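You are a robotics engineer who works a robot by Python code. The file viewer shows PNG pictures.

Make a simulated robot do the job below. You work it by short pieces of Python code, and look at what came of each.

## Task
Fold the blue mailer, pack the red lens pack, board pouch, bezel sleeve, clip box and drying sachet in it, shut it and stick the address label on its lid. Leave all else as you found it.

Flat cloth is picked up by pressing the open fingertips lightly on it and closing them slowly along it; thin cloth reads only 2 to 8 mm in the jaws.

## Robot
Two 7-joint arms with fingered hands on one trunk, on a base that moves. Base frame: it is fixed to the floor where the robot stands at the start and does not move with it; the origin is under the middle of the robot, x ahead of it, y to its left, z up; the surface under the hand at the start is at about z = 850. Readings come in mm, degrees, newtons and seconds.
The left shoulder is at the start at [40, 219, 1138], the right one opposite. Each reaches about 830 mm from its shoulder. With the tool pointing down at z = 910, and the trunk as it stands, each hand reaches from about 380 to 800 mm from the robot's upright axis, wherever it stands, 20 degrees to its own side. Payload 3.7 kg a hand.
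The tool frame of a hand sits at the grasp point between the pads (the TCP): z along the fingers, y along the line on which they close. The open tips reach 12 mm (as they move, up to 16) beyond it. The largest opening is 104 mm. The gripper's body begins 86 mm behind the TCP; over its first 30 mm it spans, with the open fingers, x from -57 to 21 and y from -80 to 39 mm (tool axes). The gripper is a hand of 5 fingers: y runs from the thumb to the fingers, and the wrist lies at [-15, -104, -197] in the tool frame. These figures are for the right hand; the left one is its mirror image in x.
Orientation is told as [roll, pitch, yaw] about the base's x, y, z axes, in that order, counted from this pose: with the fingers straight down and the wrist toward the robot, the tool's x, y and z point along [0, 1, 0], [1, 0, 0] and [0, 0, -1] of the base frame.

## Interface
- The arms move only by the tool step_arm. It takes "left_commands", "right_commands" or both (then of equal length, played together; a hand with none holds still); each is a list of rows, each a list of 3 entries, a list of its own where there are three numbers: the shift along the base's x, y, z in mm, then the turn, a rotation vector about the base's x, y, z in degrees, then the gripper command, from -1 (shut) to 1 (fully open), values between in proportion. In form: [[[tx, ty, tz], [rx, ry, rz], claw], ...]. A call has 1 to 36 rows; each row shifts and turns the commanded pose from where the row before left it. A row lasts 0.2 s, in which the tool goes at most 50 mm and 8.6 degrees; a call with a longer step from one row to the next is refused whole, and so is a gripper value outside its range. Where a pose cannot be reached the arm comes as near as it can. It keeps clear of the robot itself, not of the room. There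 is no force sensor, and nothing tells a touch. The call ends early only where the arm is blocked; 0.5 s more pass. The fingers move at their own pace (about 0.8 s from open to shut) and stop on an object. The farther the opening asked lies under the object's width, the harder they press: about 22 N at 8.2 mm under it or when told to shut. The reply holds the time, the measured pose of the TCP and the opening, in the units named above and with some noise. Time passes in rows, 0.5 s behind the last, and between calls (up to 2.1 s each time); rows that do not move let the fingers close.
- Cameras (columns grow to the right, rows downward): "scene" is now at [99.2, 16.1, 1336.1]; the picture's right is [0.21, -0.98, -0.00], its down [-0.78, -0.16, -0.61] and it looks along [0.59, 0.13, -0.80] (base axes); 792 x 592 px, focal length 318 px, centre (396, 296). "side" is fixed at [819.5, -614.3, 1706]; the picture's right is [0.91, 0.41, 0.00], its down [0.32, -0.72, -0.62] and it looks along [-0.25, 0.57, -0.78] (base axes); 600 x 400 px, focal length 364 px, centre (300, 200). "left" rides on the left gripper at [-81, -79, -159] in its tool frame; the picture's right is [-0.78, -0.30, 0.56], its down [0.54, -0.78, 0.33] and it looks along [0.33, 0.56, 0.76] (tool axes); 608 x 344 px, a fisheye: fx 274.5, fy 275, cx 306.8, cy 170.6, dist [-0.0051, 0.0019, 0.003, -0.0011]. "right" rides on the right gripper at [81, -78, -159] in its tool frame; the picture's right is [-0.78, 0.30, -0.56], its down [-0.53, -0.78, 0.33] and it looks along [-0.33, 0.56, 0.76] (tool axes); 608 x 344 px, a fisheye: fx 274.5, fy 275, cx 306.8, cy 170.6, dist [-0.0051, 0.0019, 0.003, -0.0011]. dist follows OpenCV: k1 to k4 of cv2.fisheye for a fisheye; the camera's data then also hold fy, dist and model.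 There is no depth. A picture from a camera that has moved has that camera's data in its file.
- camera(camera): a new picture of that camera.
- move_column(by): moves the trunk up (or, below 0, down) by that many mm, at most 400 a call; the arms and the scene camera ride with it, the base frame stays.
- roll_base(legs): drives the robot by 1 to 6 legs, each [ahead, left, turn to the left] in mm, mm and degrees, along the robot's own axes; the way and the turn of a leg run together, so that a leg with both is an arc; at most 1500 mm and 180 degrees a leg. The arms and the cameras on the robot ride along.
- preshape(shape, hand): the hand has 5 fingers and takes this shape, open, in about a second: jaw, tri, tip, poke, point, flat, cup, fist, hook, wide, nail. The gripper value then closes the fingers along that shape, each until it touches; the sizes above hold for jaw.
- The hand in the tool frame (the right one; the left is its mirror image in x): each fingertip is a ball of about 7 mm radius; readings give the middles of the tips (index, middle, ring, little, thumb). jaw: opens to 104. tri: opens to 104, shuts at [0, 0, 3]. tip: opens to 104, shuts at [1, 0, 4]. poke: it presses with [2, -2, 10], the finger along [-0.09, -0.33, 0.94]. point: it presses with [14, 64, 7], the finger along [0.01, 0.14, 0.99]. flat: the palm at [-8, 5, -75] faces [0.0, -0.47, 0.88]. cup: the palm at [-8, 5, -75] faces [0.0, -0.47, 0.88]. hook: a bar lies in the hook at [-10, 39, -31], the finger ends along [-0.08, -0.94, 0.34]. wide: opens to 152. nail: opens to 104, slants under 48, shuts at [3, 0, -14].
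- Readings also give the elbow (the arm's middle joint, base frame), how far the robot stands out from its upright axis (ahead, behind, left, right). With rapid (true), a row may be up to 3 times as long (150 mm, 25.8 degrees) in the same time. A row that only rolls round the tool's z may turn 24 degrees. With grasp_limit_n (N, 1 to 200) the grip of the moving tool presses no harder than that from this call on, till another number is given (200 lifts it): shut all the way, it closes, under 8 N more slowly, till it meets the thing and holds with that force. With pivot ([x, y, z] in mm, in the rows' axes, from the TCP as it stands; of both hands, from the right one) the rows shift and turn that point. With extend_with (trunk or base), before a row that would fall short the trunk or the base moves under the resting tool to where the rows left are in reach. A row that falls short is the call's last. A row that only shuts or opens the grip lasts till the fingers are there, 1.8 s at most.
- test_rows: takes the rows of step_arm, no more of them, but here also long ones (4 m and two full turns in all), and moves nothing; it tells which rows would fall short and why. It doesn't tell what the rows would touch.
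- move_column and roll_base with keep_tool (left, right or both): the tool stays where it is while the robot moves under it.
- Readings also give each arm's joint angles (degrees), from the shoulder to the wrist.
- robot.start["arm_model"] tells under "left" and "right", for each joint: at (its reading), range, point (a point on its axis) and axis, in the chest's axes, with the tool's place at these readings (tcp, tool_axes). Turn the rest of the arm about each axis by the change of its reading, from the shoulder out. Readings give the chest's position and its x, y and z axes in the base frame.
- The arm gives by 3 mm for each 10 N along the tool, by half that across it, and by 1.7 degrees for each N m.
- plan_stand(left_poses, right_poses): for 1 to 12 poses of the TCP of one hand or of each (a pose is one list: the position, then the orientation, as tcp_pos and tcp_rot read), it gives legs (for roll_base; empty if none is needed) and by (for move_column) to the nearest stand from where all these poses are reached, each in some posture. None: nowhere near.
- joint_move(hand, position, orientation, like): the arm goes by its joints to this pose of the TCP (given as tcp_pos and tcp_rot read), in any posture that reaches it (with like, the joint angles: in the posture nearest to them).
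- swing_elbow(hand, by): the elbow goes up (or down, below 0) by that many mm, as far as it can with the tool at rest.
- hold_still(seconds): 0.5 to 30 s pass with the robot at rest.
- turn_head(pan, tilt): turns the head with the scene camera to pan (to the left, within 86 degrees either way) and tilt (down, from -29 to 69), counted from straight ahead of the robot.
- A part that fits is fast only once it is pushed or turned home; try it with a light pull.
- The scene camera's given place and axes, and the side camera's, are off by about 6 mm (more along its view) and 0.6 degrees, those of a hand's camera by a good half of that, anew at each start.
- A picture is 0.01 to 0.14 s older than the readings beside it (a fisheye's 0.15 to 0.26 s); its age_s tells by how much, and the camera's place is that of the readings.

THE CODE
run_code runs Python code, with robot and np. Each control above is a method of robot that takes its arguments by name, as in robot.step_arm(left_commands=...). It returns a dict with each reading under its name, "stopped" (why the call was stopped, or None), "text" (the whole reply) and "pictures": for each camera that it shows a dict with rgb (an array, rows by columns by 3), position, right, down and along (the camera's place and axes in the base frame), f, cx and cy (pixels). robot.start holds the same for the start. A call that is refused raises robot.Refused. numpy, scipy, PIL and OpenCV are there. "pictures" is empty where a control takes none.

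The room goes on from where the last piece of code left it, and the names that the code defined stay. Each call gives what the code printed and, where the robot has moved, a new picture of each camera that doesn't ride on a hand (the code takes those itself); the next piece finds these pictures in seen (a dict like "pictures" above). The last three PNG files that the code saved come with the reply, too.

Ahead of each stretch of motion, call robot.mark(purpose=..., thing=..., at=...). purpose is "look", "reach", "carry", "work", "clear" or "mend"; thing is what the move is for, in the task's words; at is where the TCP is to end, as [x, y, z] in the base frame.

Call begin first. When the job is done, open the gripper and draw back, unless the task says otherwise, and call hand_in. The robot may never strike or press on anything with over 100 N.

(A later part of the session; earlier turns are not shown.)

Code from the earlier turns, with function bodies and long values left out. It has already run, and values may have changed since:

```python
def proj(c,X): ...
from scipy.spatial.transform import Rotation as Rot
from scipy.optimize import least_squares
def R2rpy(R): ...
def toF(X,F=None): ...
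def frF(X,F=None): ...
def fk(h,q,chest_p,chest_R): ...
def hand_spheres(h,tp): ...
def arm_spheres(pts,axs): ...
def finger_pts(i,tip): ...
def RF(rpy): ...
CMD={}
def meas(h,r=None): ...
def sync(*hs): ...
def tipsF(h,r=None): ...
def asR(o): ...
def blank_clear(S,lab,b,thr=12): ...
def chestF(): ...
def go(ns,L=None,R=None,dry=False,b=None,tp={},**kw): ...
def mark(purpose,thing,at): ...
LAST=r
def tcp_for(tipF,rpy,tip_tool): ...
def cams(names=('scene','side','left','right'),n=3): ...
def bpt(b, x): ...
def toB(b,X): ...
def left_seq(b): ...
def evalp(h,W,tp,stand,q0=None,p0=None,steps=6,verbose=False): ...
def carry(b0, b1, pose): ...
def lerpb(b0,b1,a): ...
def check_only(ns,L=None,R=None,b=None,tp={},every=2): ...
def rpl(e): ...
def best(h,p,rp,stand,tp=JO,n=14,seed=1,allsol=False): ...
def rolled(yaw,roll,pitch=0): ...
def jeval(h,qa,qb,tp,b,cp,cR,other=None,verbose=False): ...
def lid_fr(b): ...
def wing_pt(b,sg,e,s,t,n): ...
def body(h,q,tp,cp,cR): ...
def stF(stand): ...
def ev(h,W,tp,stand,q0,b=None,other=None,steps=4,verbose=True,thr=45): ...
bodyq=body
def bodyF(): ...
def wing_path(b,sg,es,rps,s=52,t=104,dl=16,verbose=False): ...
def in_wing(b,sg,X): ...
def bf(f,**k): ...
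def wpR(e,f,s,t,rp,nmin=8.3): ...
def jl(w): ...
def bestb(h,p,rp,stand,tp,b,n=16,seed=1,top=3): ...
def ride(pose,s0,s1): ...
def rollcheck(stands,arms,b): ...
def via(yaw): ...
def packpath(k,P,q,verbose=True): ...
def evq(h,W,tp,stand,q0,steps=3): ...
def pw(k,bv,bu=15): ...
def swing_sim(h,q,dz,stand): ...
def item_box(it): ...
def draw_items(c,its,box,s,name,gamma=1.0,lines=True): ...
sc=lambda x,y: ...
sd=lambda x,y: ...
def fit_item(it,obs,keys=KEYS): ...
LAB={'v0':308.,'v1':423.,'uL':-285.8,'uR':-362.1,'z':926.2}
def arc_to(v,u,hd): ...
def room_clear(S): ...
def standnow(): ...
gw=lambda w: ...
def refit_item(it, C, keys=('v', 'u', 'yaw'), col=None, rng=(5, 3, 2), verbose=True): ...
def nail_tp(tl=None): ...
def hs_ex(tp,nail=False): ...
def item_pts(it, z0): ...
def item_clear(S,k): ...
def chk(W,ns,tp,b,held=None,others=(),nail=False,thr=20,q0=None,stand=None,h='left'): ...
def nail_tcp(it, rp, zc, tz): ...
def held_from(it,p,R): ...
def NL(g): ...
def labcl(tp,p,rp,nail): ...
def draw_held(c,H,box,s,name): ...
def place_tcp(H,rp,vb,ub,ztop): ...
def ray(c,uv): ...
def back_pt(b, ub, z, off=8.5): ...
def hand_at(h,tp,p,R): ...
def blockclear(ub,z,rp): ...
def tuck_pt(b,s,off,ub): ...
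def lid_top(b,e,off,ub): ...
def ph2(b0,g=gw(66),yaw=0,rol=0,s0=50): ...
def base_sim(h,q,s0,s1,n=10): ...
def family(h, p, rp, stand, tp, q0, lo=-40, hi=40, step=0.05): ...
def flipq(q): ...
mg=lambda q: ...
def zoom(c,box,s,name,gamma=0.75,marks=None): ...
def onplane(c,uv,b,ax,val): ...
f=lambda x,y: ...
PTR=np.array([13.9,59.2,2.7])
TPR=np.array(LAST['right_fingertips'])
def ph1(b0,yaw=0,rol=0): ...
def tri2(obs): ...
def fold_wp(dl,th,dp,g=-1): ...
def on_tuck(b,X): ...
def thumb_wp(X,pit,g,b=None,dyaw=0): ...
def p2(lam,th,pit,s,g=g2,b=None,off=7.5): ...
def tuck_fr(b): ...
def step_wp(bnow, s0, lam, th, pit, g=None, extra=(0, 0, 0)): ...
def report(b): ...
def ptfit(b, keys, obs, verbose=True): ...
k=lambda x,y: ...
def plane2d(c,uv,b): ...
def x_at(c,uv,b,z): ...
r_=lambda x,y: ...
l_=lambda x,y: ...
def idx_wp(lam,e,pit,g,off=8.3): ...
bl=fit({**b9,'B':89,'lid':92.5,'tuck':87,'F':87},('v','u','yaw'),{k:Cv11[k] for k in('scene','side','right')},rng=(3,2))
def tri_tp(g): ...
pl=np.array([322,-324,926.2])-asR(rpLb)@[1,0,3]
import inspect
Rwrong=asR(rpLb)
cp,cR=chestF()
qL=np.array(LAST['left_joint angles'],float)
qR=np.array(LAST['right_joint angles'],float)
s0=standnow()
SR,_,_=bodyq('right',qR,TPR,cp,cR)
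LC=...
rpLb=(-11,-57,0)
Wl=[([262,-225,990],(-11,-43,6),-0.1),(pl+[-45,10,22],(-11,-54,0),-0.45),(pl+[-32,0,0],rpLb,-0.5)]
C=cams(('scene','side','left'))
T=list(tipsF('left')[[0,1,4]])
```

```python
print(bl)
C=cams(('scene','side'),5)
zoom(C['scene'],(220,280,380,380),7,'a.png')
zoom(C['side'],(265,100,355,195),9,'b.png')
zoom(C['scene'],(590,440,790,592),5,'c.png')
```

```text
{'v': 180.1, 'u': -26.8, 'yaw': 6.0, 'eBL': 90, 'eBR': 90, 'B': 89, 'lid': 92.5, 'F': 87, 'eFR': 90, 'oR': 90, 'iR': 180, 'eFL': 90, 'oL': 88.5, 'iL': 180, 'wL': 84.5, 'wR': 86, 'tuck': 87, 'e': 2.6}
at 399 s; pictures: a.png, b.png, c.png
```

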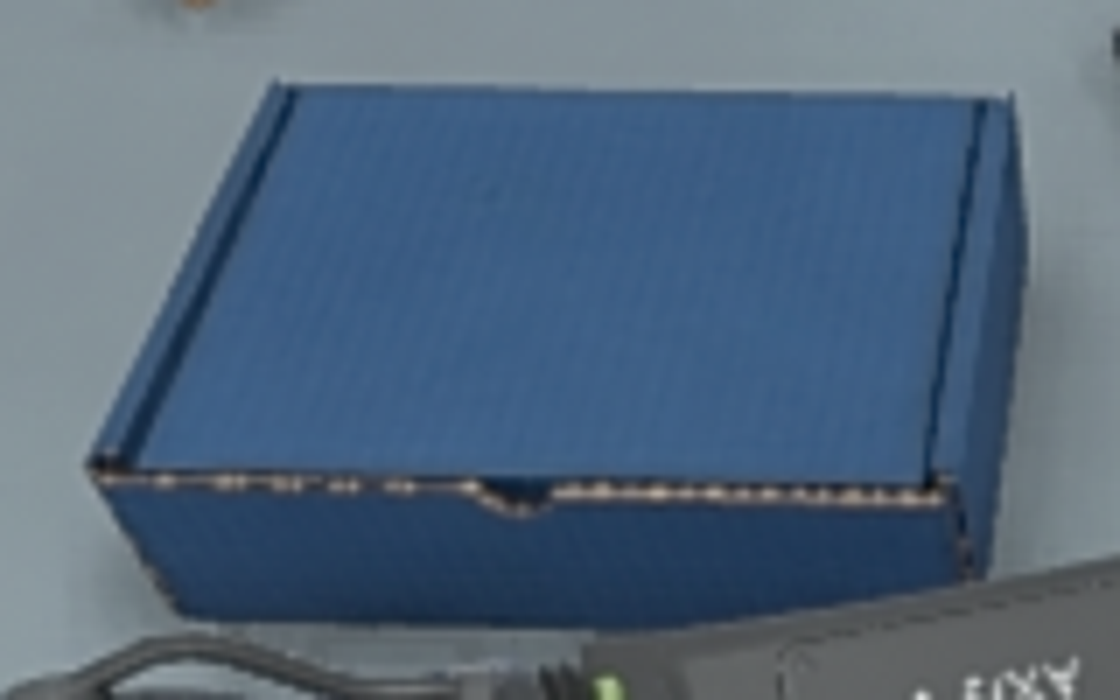

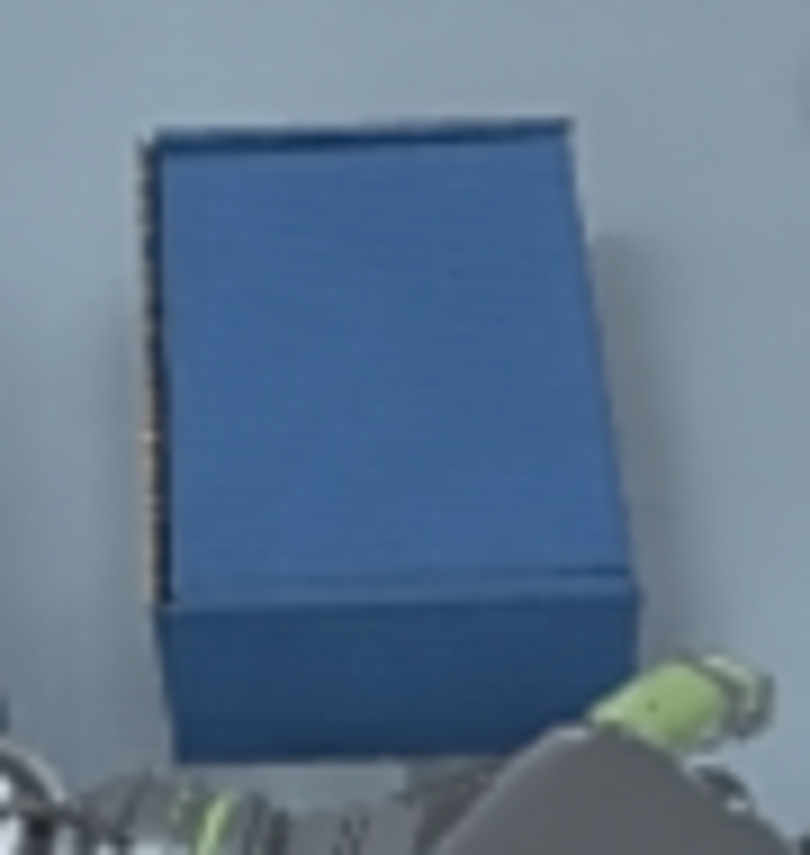

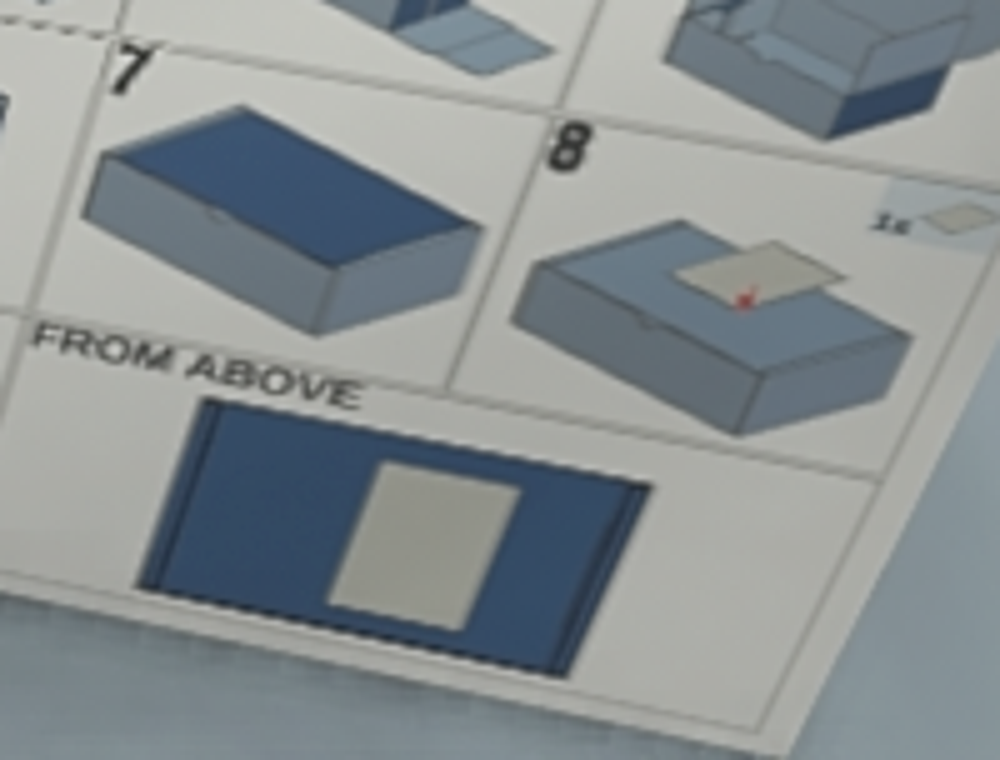

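```python
import cv2
sc=[(298,88),(974,99),(924,482),(137,468)]; sd=[(568,133),(630,568),(172,582),(163,152)]
for a_,b2 in zip(sc,sd):
    ua=np.array(a_)/7+[220,280]; ub=np.array(b2)/9+[265,100]
    out=[]
    for z in (929,):
        for c,u in ((C['scene'],ua),(C['side'],ub)):
            d=ray(c,*u); o=np.array(c['position']); X=toF(o+d*(z-o[2])/d[2]); out.append(toB(bl,X).round(1))
    A=np.zeros((3,3)); B_=np.zeros(3)
    for c,u in ((C['scene'],ua),(C['side'],ub)):
        d=ray(c,*u); d=d/np.linalg.norm(d); M=np.eye(3)-np.outer(d,d); A+=M; B_+=M@np.array(c['position'])
    print(out, toB(bl,toF(np.linalg.solve(A,B_))).round(1))
H=cv2.getPerspectiveTransform(np.float32([(203,398),(654,486),(567,679),(137,584)]),np.float32([(80,127),(80,-127),(-80,-127),(-80,127)]))
print(cv2.perspectiveTransform(np.float32([[(381,461),(522,489),(463,632),(326,601)]]),H).round(1))
```

```text
[array([ 75.6, 111.9,  77.5]), array([ 76.4, 115.3,  77.5])] [ 75.6 112.2  78.8]
[array([  74.6, -109.5,   77.5]), array([  74. , -107.9,   77.5])] [  73.5 -109.5   78.8]
[array([ -77.1, -111.8,   77.5]), array([ -76.3, -106.3,   77.5])] [ -77.4 -111.1   80.4]
[array([-76.7, 107.4,  77.5]), array([-73.7, 112.3,  77.5])] [-74.6 109.5  77.4]
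[[[ 58.5  17.4]
  [ 58.5 -61.8]
  [-61.  -62.7]
  [-60.1  17.3]]]
at 399 s; pictures: none, as the robot has not moved
```

```python
pg=pl+[0,2.5,4]
mark('reach','address label',pg)
go([4],L=[(pg,rpLb,-0.5)],quiet=True)
go([3,2],L=[(pg+[0,0,2],rpLb,-1),(pg+[0,0,2],rpLb,-1)],grasp_limit_n=10)
print(tipsF('left').round(1), LAST['left_fingertips'])
C=cams(('scene','side','left'))
T=list(tipsF('left')[[0,1,4]])
zoom(C['left'],(150,40,500,300),3.5,'c.png',marks=LC+T)
zoom(C['scene'],(385,240,495,335),8,'a.png',marks=LC+T)
zoom(C['side'],(335,185,425,260),9,'b.png',marks=LC)
```

```text
dev {'left': [0.6, 0.1, -1.5], 'right': [-0.0, -0.1, 0.1]}
t=402.9 stopped=None
 left: F [ 320.6 -321.3  933.5] rpy [-11.  -57.3   0.1] open 0.0 tri elb [ -73.  -49. 1037.] q [ 54   2 -87  60 -53 -50 121]
 right: F [ 239.3 -479.6 1171. ] rpy [  9.1 -29.3  48.6] open 95.9 point elb [-118. -770. 1287.] q [ 122   66 -121   91  -29   35  133]
 robot F [-347. -288.] hd 7.0 chest z 1222.6
 left joints allow a turn about the tool's z of: [110.0, -60.0]
 dev {'left': [1.2, 0.5, -0.4], 'right': [-0.2, -0.2, 0.2]}
[[ 325.1 -329.9  935.5]
 [ 329.3 -313.6  935.9]
 [ 271.8 -285.5  956.1]
 [ 267.8 -273.1  959.3]
 [ 318.4 -321.6  925.1]] [[-7.9, 4.1, 4.3], [8.7, 6.8, 4.5], [25.1, -7.3, -59.1], [36.3, -6.7, -66.4], [0.3, -8.2, 2.7]]
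at 403 s; pictures: scene, side, c.png, a.png, b.png
```

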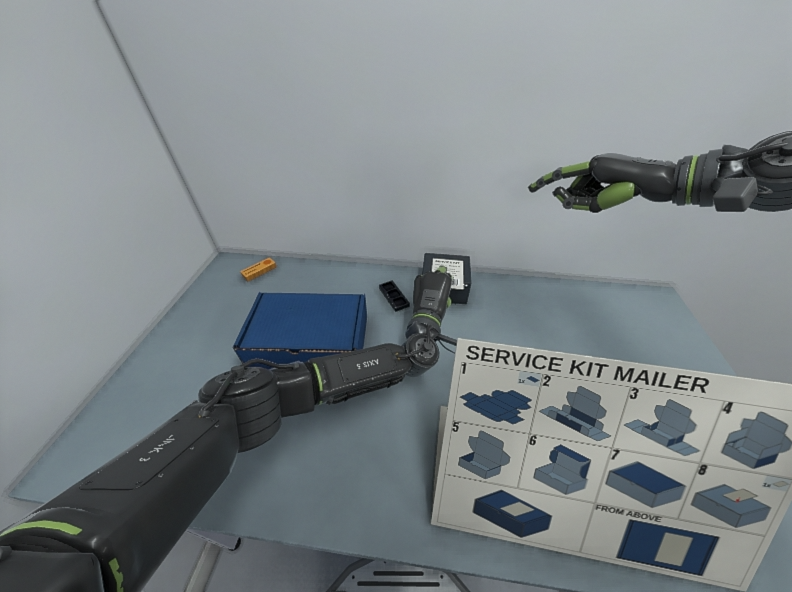

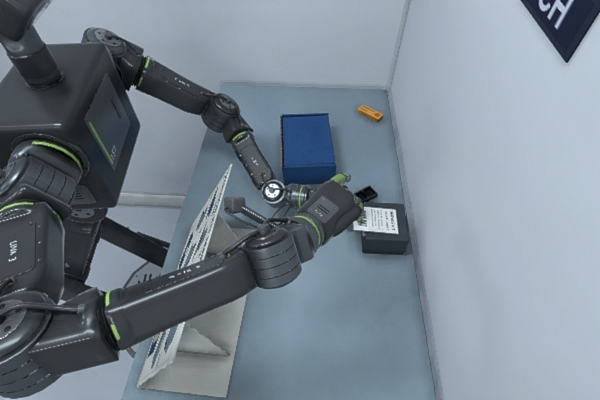

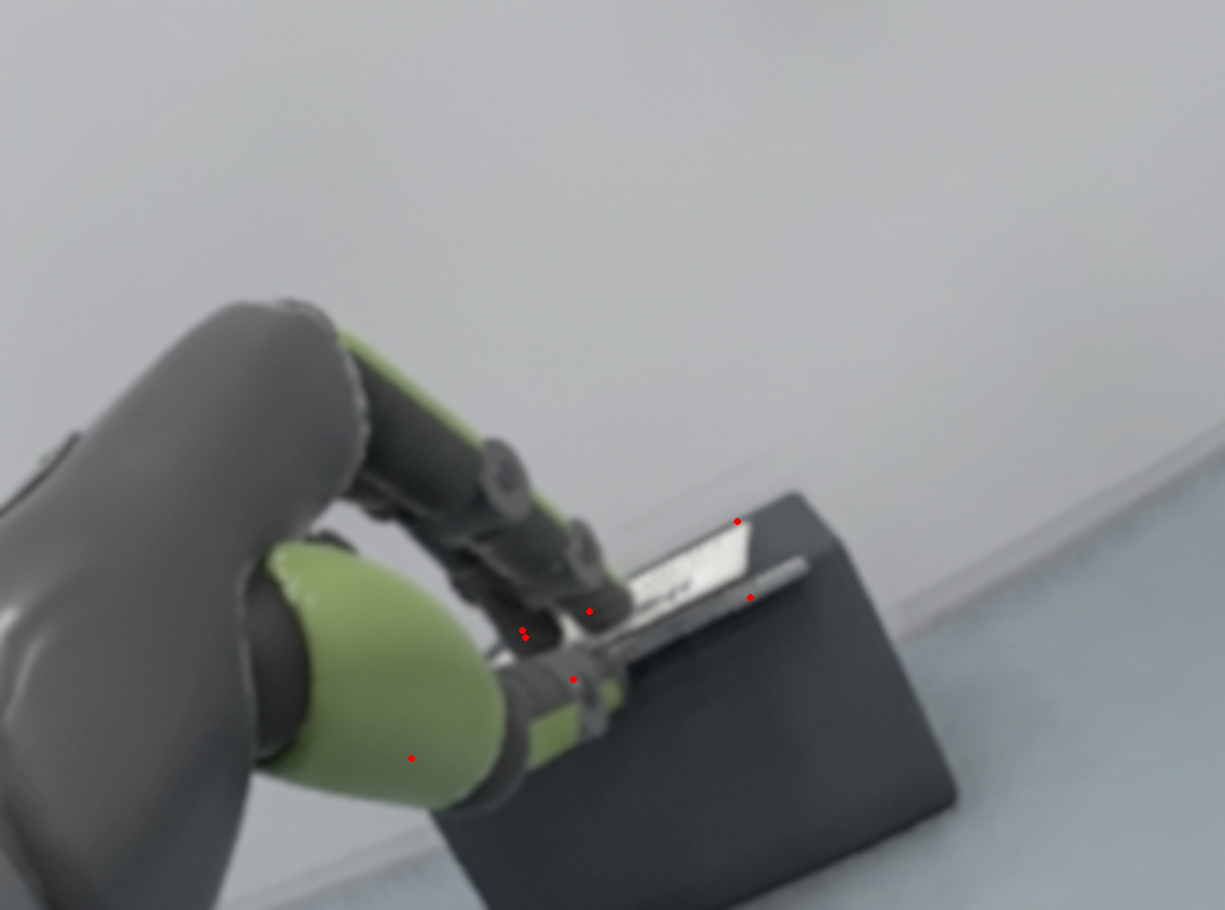

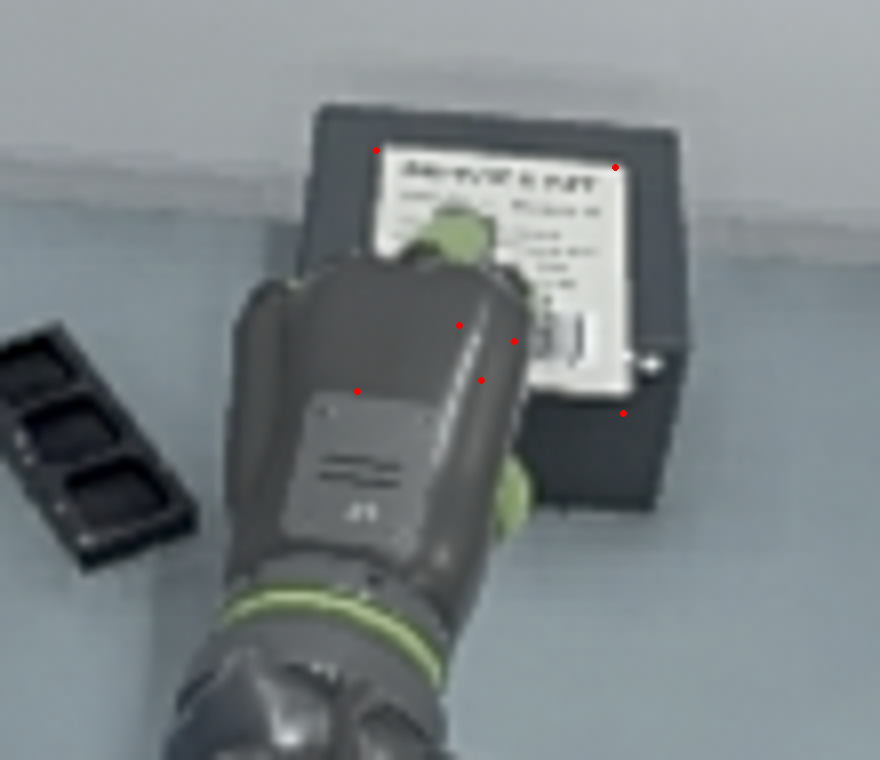

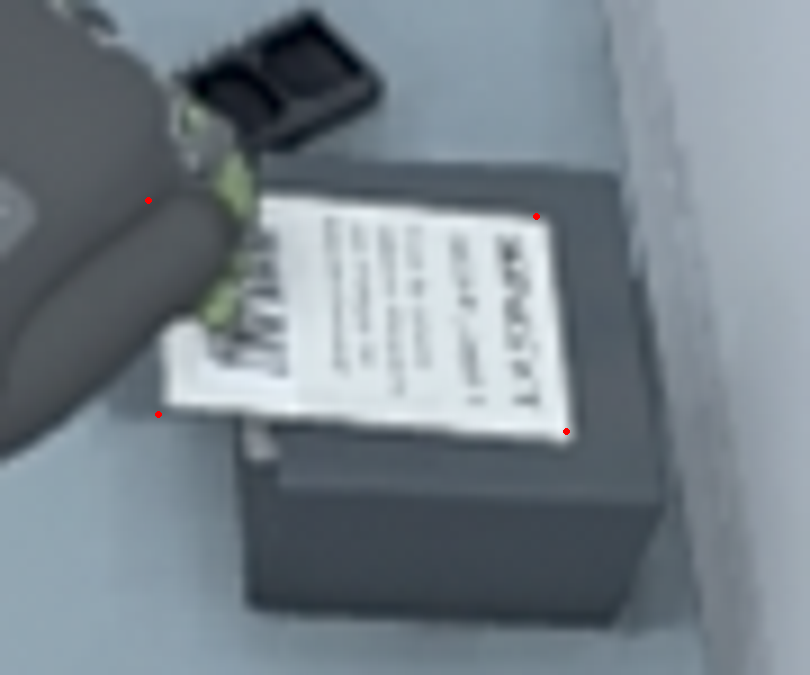

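```python
tgt=bpt(bl,(-44,-22,96))
mark('carry','address label',tgt)
p_=CMD['left'][0].copy()
go([4,5],L=[(p_+[-1,0,25],rpLb,-1),(p_+[-14,6,80],(-10,-57,0),-1)])
print(tipsF('left').round(1), LAST['left_fingertips'])
C=cams(('scene','side','left'))
T=list(tipsF('left')[[0,1,4]])
zoom(C['left'],(150,40,500,300),3.5,'c.png',marks=T)
zoom(C['scene'],(385,215,495,310),8,'a.png',marks=T)
zoom(C['side'],(325,165,425,260),9,'b.png',marks=T)
```

```text
t=405.8 stopped=None
 left: F [ 304.  -317.3 1013.2] rpy [ -9.9 -56.7   0.2] open 0.5 tri elb [ -63.  -15. 1060.] q [ 59   8 -83  79 -38 -56 102]
 right: F [ 239.5 -479.6 1170.9] rpy [  9.1 -29.3  48.6] open 95.9 point elb [-118. -770. 1289.] q [ 122   66 -121   91  -29   35  134]
 robot F [-347. -288.] hd 7.0 chest z 1221.2
 left joints allow a turn about the tool's z of: [340.0, -70.0]
 dev {'left': [-1.4, -1.5, -0.7], 'right': [0.1, -0.1, 0.1]}
[[ 307.7 -325.9 1014.5]
 [ 310.8 -308.2 1015.2]
 [ 250.4 -281.3 1042. ]
 [ 248.9 -269.2 1043.1]
 [ 301.6 -317.1 1006.5]] [[-8.0, 3.1, 3.8], [9.8, 5.4, 3.0], [25.3, -5.3, -65.8], [36.9, -5.2, -69.7], [0.5, -6.9, 1.6]]
at 406 s; pictures: scene, side, c.png, a.png, b.png
```

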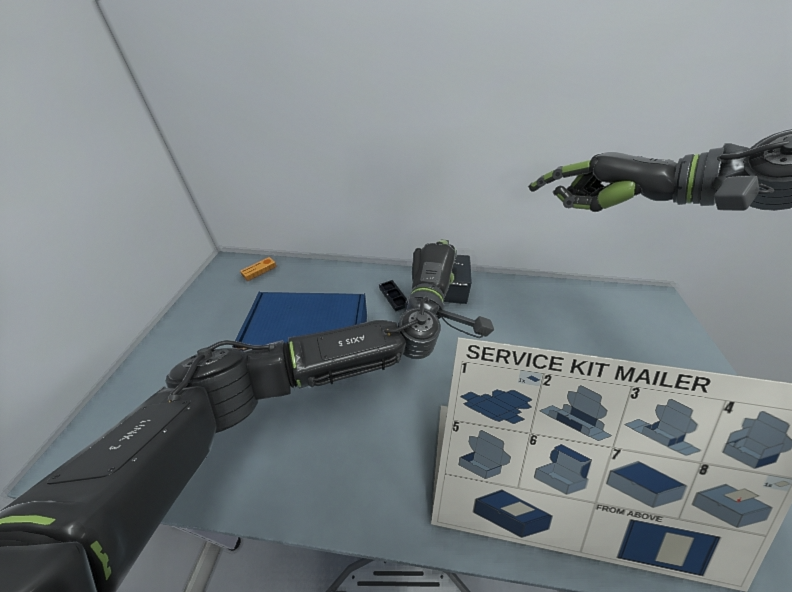

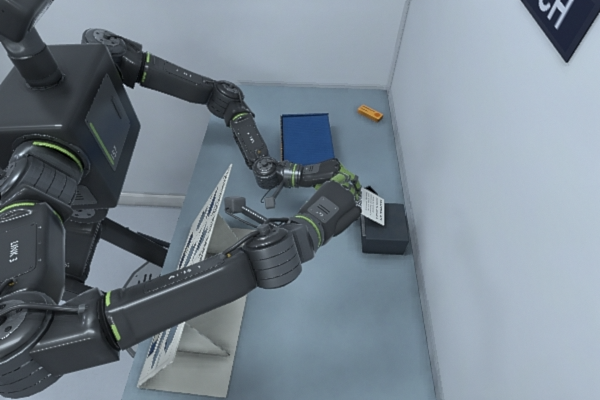

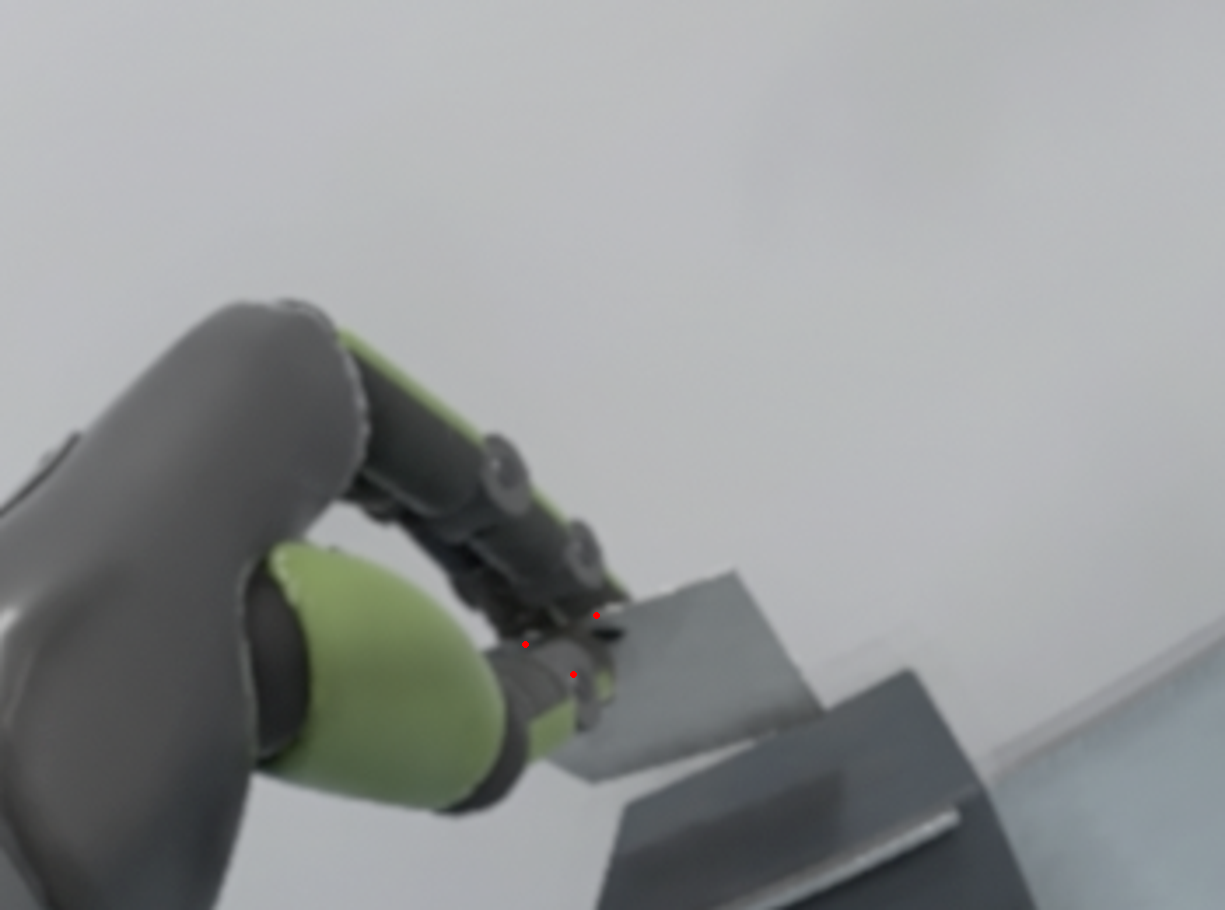

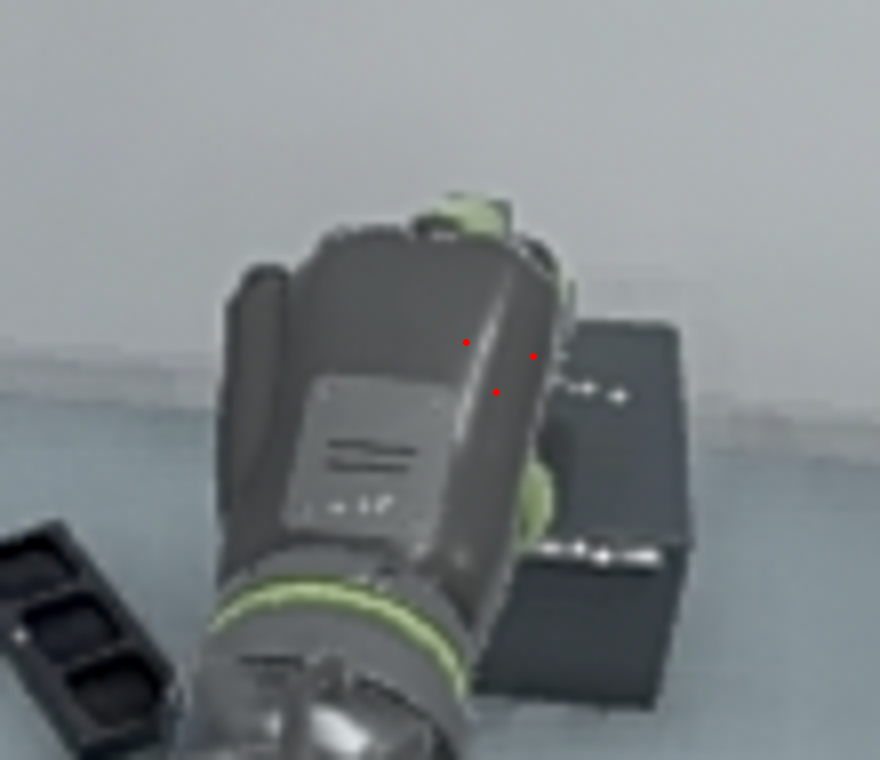

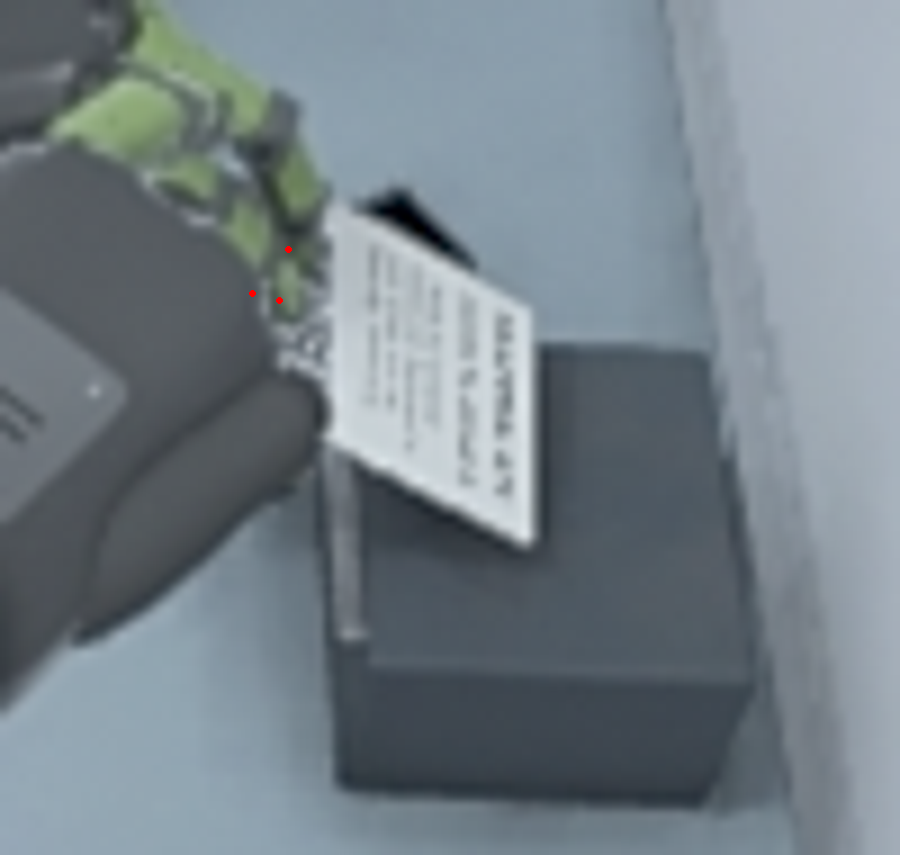

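```python
C=cams(('scene','side','left'),6)
zoom(C['left'],(270,180,410,280),8,'c.png',gamma=0.9)
zoom(C['scene'],(440,240,480,285),20,'a.png',gamma=0.7)
zoom(C['side'],(345,180,395,232),18,'b.png',gamma=1.0)
```

```text
at 406 s; pictures: c.png, a.png, b.png
```

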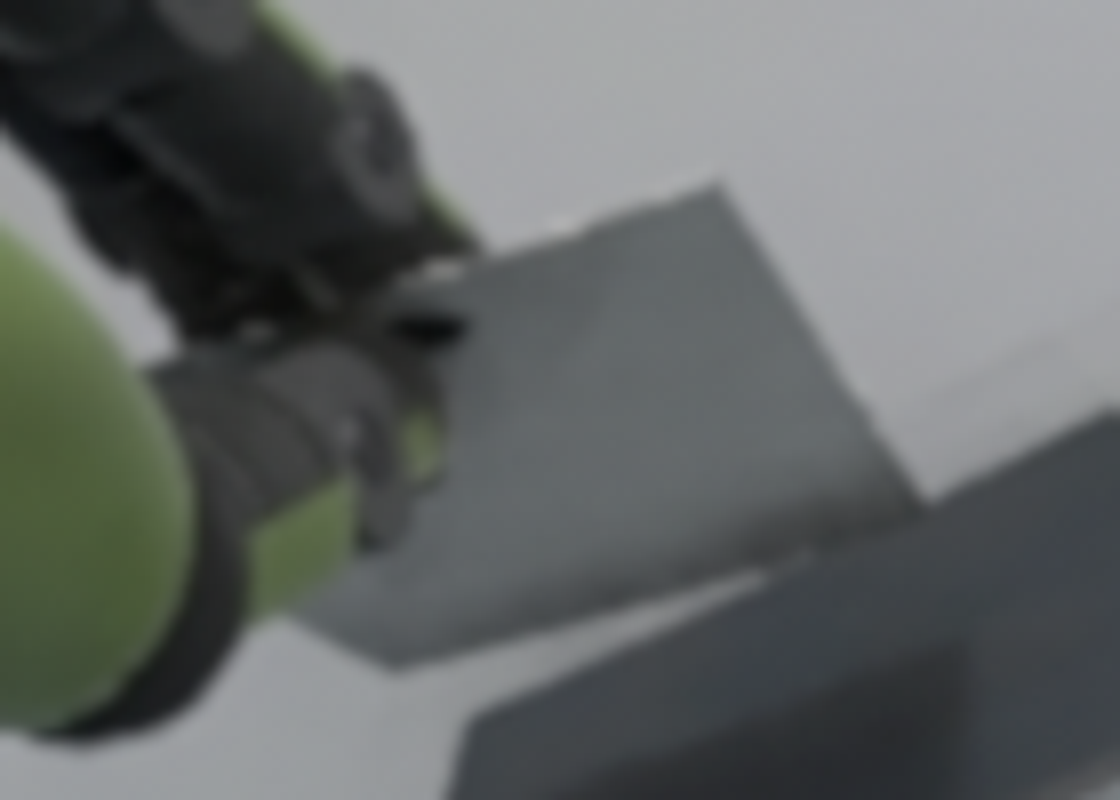

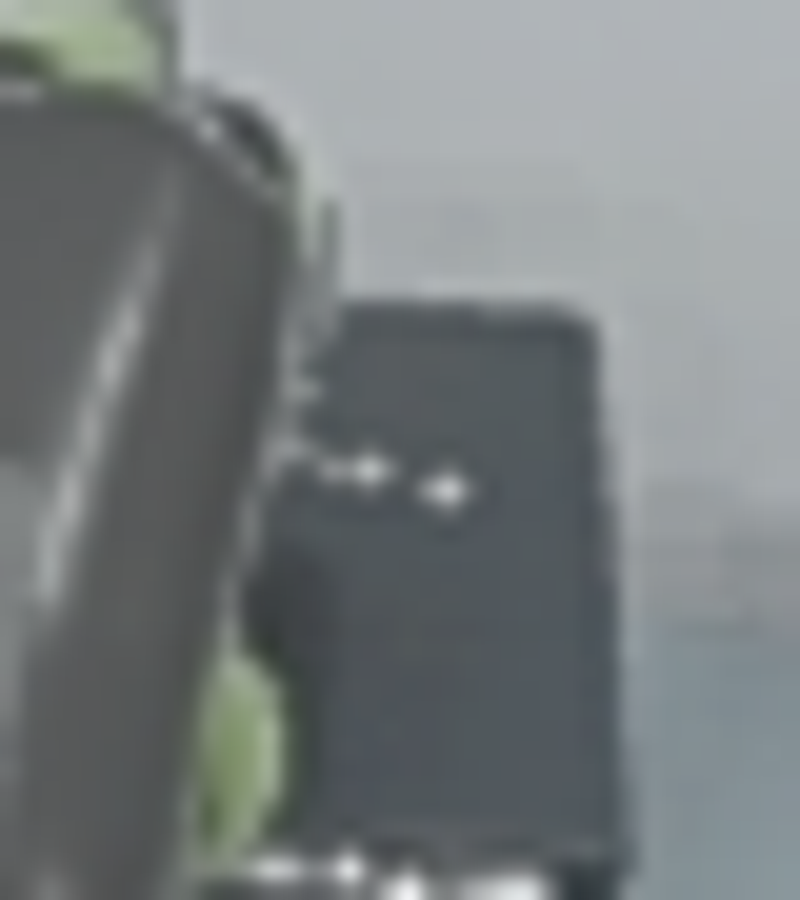

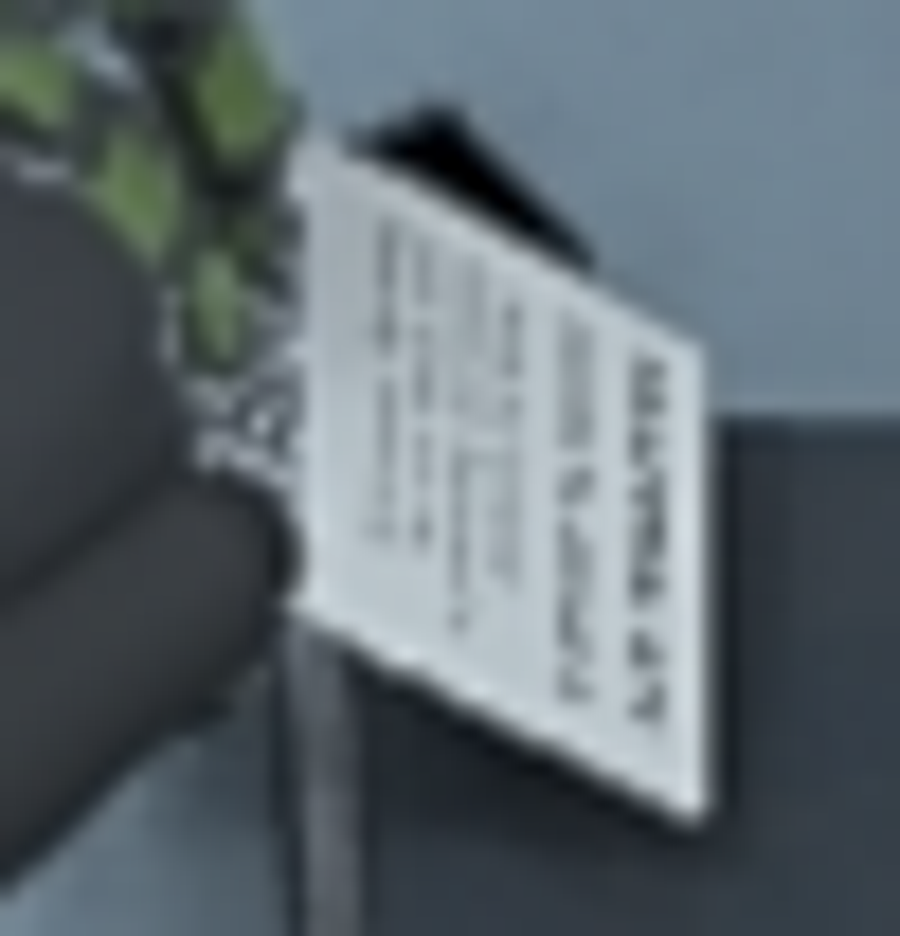

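```python
LL,LW=115.,76.3
LOC=np.array([[0,LW/2,0],[0,-LW/2,0],[LL,-LW/2,0],[LL,LW/2,0]])  # near-left, near-right, far-right, far-left
def labc(x): return Rot.from_euler('xyz',x[3:],degrees=True).apply(LOC)+x[:3]
def labfit(obs,x0,prior=None):
    def rs(x):
        P=labc(x); out=[]
        for c,uv,i,w in obs:
            if isinstance(i,tuple):
                X=np.linspace(P[i[0]],P[i[1]],300); d=proj(c,frF(X))-uv; out.append([w*np.linalg.norm(d,axis=1).min()])
            else: out.append(w*(proj(c,frF(P[i]))-uv))
        if prior: out.append(prior(x))
        return np.concatenate(out)
    s=least_squares(rs,x0,diff_step=1e-3,x_scale=[1,1,1,.5,.5,.5]); print(s.x.round(1),s.fun.round(1)); print(labc(s.x).round(1)); return s.x
zl=lambda p:np.array(p)/8+[270,180]; zs=lambda p:np.array(p)/18+[345,180]; zc=lambda p:np.array(p)/20+[440,240]
obs=[(C['left'],zl((722,178)),1,0.6),(C['left'],zl((397,674)),3,0.6),(C['left'],zl((930,512)),(1,2),0.6),(C['left'],zl((760,568)),(2,3),0.6),(C['left'],zl((290,622)),(3,0),0.6),(C['left'],zl((240,342)),(0,1),0.6),
     (C['side'],zs((712,342)),3,1),(C['side'],zs((710,832)),2,1),(C['side'],zs((300,615)),(1,2),1),(C['side'],zs((325,140)),(3,0),1)]
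xl=labfit(obs,np.array([295,-318,1020,0.1,40,0.1]))
Rl=Rot.from_euler('xyz',xl[3:],degrees=True).as_matrix()
print('tips in label frame',((tipsF('left')-xl[:3])@Rl).round(1))
print('scene',[ (proj(C['scene'],frF(X))-[440,240]).round(1)*20 for X in labc(xl)])
p_,R_=meas('left'); print('label in tool',((labc(xl)-p_)@R_).round(1))
```

```text
[ 297.  -319.  1017.4   10.    36.4    2. ] [ 0.   0.2 -0.4 -0.   0.2  0.1  0.1  0.1  0.1  0.8  0.2 -0.5  0.1  0.2]
[[ 299.7 -281.3 1022.7]
 [ 294.4 -356.7 1012. ]
 [ 386.9 -353.5  943.8]
 [ 392.1 -278.2  954.4]]
tips in label frame [[ 10.1  -6.4   5.1]
 [ 12.7  11.3   4.7]
 [-51.1  37.5 -13.8]
 [-52.6  49.5 -15.7]
 [ 10.2   0.7  -6.2]]
scene [array([-186.,  346.]), array([528., 512.]), array([396., 472.]), array([-214.,  330.])]
label in tool [[ 34.    5.6 -14.8]
 [-40.   -6.3  -0.6]
 [-17.5 -12.6 112. ]
 [ 56.5  -0.7  97.8]]
at 406 s; pictures: none, as the robot has not moved
```

```python
p_,R_=meas('left'); Lt_R=R_.T@Rl; Lt_p=(xl[:3]-p_)@R_      # label in tool
pin_l=np.array([11.,1.,0]); pin_t=Lt_p+Lt_R@pin_l; print('pinch in tool',pin_t.round(1))
ZL=78.7
def place_pose(th,th_hand=None,lift=0,far=(56.5,-22)):
    # label tilted by th with far edge on the lid; hand oriented as for label tilt th_hand
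    th_hand=th if th_hand is None else th_hand
    Rt=Rot.from_euler('xyz',[0,th,bl['yaw']],degrees=True).as_matrix(); fe=bpt(bl,(far[0],far[1],ZL+lift))
    pin=fe+Rt@(pin_l-[LL,0,0]); Rh=Rot.from_euler('xyz',[0,th_hand,bl['yaw']],degrees=True).as_matrix()@Lt_R.T
    return pin-Rh@pin_t,Rh
tps=lambda g: np.array([[-8,3.5+52*(g+1)/2*1.05,3.8],[9.5,5.5+52*(g+1)/2*1.03,3.5],[25.3,-5.3,-63],[36.9,-5.2,-68],[0.5,-7-52*(g+1)/2,2]])
for a in [(36,36,12),(36,36,0),(22,34,0),(10,34,0),(10,40,0),(10,28,0)]:
    p1,R1=place_pose(*a); print(a,p1.round(1),R2rpy(R1).round(1),toB(bl,p1).round(1))
    S,lab=hand_spheres('left',tps(-1)); S[:,:3]=S[:,:3]@R1.T+p1; print('   ',blank_clear(S,lab,bl,25))
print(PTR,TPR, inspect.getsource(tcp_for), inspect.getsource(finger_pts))
```

```text
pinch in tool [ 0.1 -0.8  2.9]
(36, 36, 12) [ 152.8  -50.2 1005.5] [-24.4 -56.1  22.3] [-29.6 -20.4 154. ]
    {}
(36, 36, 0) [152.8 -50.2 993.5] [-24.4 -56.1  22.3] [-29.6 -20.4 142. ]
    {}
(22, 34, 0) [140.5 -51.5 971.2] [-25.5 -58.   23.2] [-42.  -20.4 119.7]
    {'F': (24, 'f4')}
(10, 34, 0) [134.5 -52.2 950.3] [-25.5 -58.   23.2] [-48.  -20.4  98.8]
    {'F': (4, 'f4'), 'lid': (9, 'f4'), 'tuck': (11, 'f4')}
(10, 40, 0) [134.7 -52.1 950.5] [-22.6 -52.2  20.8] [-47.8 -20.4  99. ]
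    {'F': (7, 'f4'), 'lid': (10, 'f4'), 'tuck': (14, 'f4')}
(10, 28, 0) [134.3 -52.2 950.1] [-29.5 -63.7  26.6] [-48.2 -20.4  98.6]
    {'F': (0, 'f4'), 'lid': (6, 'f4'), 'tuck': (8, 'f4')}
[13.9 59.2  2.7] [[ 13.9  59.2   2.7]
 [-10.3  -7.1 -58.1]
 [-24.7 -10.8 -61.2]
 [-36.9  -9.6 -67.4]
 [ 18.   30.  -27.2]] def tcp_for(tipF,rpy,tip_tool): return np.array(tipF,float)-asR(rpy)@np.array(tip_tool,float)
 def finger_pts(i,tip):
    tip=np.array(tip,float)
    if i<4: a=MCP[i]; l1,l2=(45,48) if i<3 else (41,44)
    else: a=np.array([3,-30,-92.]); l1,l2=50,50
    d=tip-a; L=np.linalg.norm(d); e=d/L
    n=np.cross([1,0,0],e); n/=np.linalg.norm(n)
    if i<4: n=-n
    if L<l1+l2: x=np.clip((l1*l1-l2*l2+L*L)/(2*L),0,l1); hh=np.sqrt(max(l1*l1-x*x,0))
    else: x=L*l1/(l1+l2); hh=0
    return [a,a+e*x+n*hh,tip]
at 406 s; pictures: none, as the robot has not moved
```

```python
qL=np.array(LAST['left_joint angles'],float); qR=np.array(LAST['right_joint angles'],float); s0=standnow()
pa,Ra=place_pose(36,36,22); pb,Rb=place_pose(36,36,0); pc,Rc=place_pose(8.5,40,0)
WL=[([262,-215,1024],(-15,-56,8),-1),(pa,Ra,-1),(pb,Rb,-1),(pc,Rc,-1)]
print('left, same stand'); qLe=ev('left',WL,tps,s0,qL,b=bl)
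cp,cR=stF(s0); SL,_,_=bodyq('left',qLe,tps(-1),cp,cR)
tack=bpt(bl,(40,-22,ZL+7.5)); mid=bpt(bl,(0,-22,ZL+7.5)); near=bpt(bl,(-40,-22,ZL+7.5))
for rp in [(33,7,50),(25,0,55),(30,-10,60),(20,-10,70),(15,-15,60),(20,5,70)]:
    print(rp)
    W=[([255,-280,1130],(np.array(rp)+[9,-29,49])/2,1),(tcp_for(tack+[0,-20,60],rp,PTR),rp,1),(tcp_for(tack,rp,PTR),rp,1)]
    ev('right',W,TPR,s0,qR,b=bl,other=SL)
```

```text
left, same stand
  [ 262 -215 1024] [-15 -56   8] q [ 56  25 -81  99 -36 -61 102] elb [ -99   77 1058]  {'board': 52}
  [ 153  -50 1015] [-24 -56  22] q [ 43  57 -79 123 -47 -64 117] elb [-228  201 1088]  {'board': 62}
  [153 -50 993] [-24 -56  22] q [ 41  56 -80 120 -51 -64 120] elb [-229  197 1079]  {}
  [134 -52 948] [-23 -52  21] q [ 37  55 -82 118 -53 -65 122] elb [-237  193 1068]  {'F': (5, 'f4'), 'lid': (7, 'f4'), 'tuck': (11, 'f4')}
(33, 7, 50)
  [ 255 -280 1130] [ 21 -11  50] q [ 115   29 -124   73  -22   38  153] elb [   0 -614 1334]  {}
  [ 194 -118 1000] [33  7 50] q [ 102   -1 -133   52   -7   42  162] elb [  32 -448 1274]  {}
  [194 -98 940] [33  7 50] q [  92   -5 -132   42  -10   42  160] elb [  31 -422 1221]  {'board': 41, 'lid': (2, 'f0'), 'wR': (18, 'f3'), 'oR': (23, 'f3'), 'sR': (18, 'f3'), 'iR': (18, 'f3'), 'B': (15, 'f3'), 'eBR': (24, 'f3')}
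(25, 0, 55)
  [ 255 -280 1130] [ 17 -14  52] q [ 115   31 -123   76  -24   34  150] elb [  -3 -623 1333]  {}
  [ 199 -121  994] [25  0 55] q [ 101    2 -128   57  -17   35  157] elb [  35 -464 1273]  {}
  [ 199 -101  934] [25  0 55] q [  92   -2 -126   49  -20   34  155] elb [  35 -440 1222]  {'board': 42, 'lid': (2, 'f0'), 'B': (21, 'f3'), 'eBR': (31, 'f3'), 'wR': (25, 'f3'), 'oR': (30, 'f3'), 'sR': (26, 'f3'), 'iR': (26, 'f3')}
(30, -10, 60)
  [ 255 -280 1130] [ 19 -19  54] q [ 110   34 -117   75  -20   35  141] elb [   0 -635 1309]  {}
  [ 205 -121  983] [ 30 -10  60] q [  91    7 -115   53  -16   38  141] elb [  41 -489 1218]  {'board': 38}
  [ 205 -101  923] [ 30 -10  60] q [  82    1 -114   42  -16   40  135] elb [  33 -455 1170]  {'board': -10, 'B': (9, 'f3'), 'lid': (2, 'f0'), 'eBR': (19, 'f3'), 'wR': (14, 'f3'), 'oR': (17, 'f3'), 'sR': (14, 'f3'), 'iR': (14, 'f3'), 'eFR': (42, 'f4')}
(20, -10, 70)
  [ 255 -280 1130] [ 15 -19  60] q [ 111   33 -117   74  -22   37  138] elb [   0 -632 1312]  {}
  [ 216 -124  985] [ 20 -10  70] q [  92    4 -116   47  -20   44  133] elb [  39 -470 1224]  {'board': 43}
  [ 216 -104  925] [ 20 -10  70] q [  83   -3 -115   35  -20   45  128] elb [  30 -434 1176]  {'board': -6, 'lid': (2, 'f0'), 'B': (17, 'f2'), 'wR': (27, 'f4'), 'oR': (27, 'f4'), 'sR': (25, 'f4'), 'iR': (25, 'f4'), 'eBR': (32, 'f4')}
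(15, -15, 60)
  [ 255 -280 1130] [ 12 -22  55] q [ 114   36 -121   83  -25   25  143] elb [  -9 -644 1323]  {}
  [ 206 -121  981] [ 15 -15  60] q [  98   10 -122   70  -25   16  145] elb [  40 -506 1254]  {}
  [ 206 -101  921] [ 15 -15  60] q [  88    6 -120   62  -27   16  140] elb [  40 -482 1203]  {'board': 24, 'lid': (2, 'f0'), 'B': (23, 'f2'), 'eBR': (32, 'f2'), 'wR': (23, 'f4'), 'oR': (24, 'f4'), 'sR': (21, 'f4'), 'iR': (21, 'f4'), 'eFR': (37, 'f4')}
(20, 5, 70)
  [ 255 -280 1130] [ 15 -12  60] q [ 114   28 -121   69  -24   43  144] elb [   5 -608 1328]  {}
  [ 215 -125 1001] [20  5 70] q [  94   -9 -123   27  -23   63  144] elb [  25 -403 1234]  {'board': 51}
  [ 215 -105  941] [20  5 70] q [  83  -17 -118   11  -29   65  139] elb [   4 -362 1178] ERR21 {'board': -6, 'lid': (3, 'f0'), 'B': (26, 'f2'), 'wR': (42, 'f2'), 'sR': (43, 'f2'), 'iR': (43, 'f2')}
at 406 s; pictures: none, as the robot has not moved
```

```python
pa,Ra=place_pose(36,36,16)
WL=[([266,-220,1034],(-15,-56,8),-1),([185,-95,1032],(-22,-56,19),-1),(pa,Ra,-1)]
held=np.array([[*(Lt_p+Lt_R@np.array([a,b_,0])),1] for a in np.linspace(0,115,6) for b_ in (-38,0,38)])
chk(WL,[5,5,4],tps,bl,held=held,thr=30)
mark('carry','address label',place_pose(8.5,40,0)[0])
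go([5,5,4],L=WL)
C=cams(('scene','side','left'),5)
p_,R_=meas('left'); Pn=p_+(Lt_p+LOC@Lt_R.T)@R_.T
TG=[bpt(bl,(x,u,ZL)) for x,u in [(-58.5,16),(-58.5,-60),(56.5,-60),(56.5,16)]]
print([toB(bl,X).round(1) for X in Pn])
zoom(C['left'],(250,160,430,300),6,'c.png',gamma=0.8,marks=list(Pn))
zoom(C['scene'],(220,250,400,380),6,'a.png',marks=list(Pn)+TG)
zoom(C['side'],(265,100,355,195),10,'b.png',marks=list(Pn)+TG)
```

```text
[ 266 -220 1034] [-15 -56   8] q [ 57  24 -80  99 -35 -61 101] elb [ -94   73 1062] step [24  1] {'disp': 25, 'label': 23, 'board': 48}
  [ 185  -95 1032] [-22 -56  19] q [ 48  48 -78 120 -41 -65 109] elb [-185  173 1075] step [34  1] {'board': 52}
  [ 153  -50 1009] [-24 -56  22] q [ 42  57 -79 122 -48 -64 118] elb [-229  200 1085] step [18  0] {'B': (26, 'item'), 'lid': (16, 'item')}
t=409.2 stopped=None
 left: F [ 151.6  -49.5 1008. ] rpy [-24.7 -55.9  22.6] open 0.5 tri elb [-231.  200. 1082.] q [ 42  57 -78 123 -48 -64 118]
 right: F [ 239.6 -479.  1170.9] rpy [  9.1 -29.2  48.8] open 95.9 point elb [-118. -770. 1289.] q [ 122   66 -121   91  -28   35  133]
 robot F [-347. -288.] hd 7.0 chest z 1222.4
 left joints allow a turn about the tool's z of: [120.0, -130.0]
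 dev {'left': [-1.2, 0.7, -1.5], 'right': [0.1, 0.5, 0.1]}
[array([-37.7,  17. , 160.7]), array([-37.6, -59.3, 161. ]), array([ 55.3, -59.3,  93.1]), array([55.2, 17. , 92.9])]
at 409 s; pictures: scene, side, c.png, a.png, b.png
```

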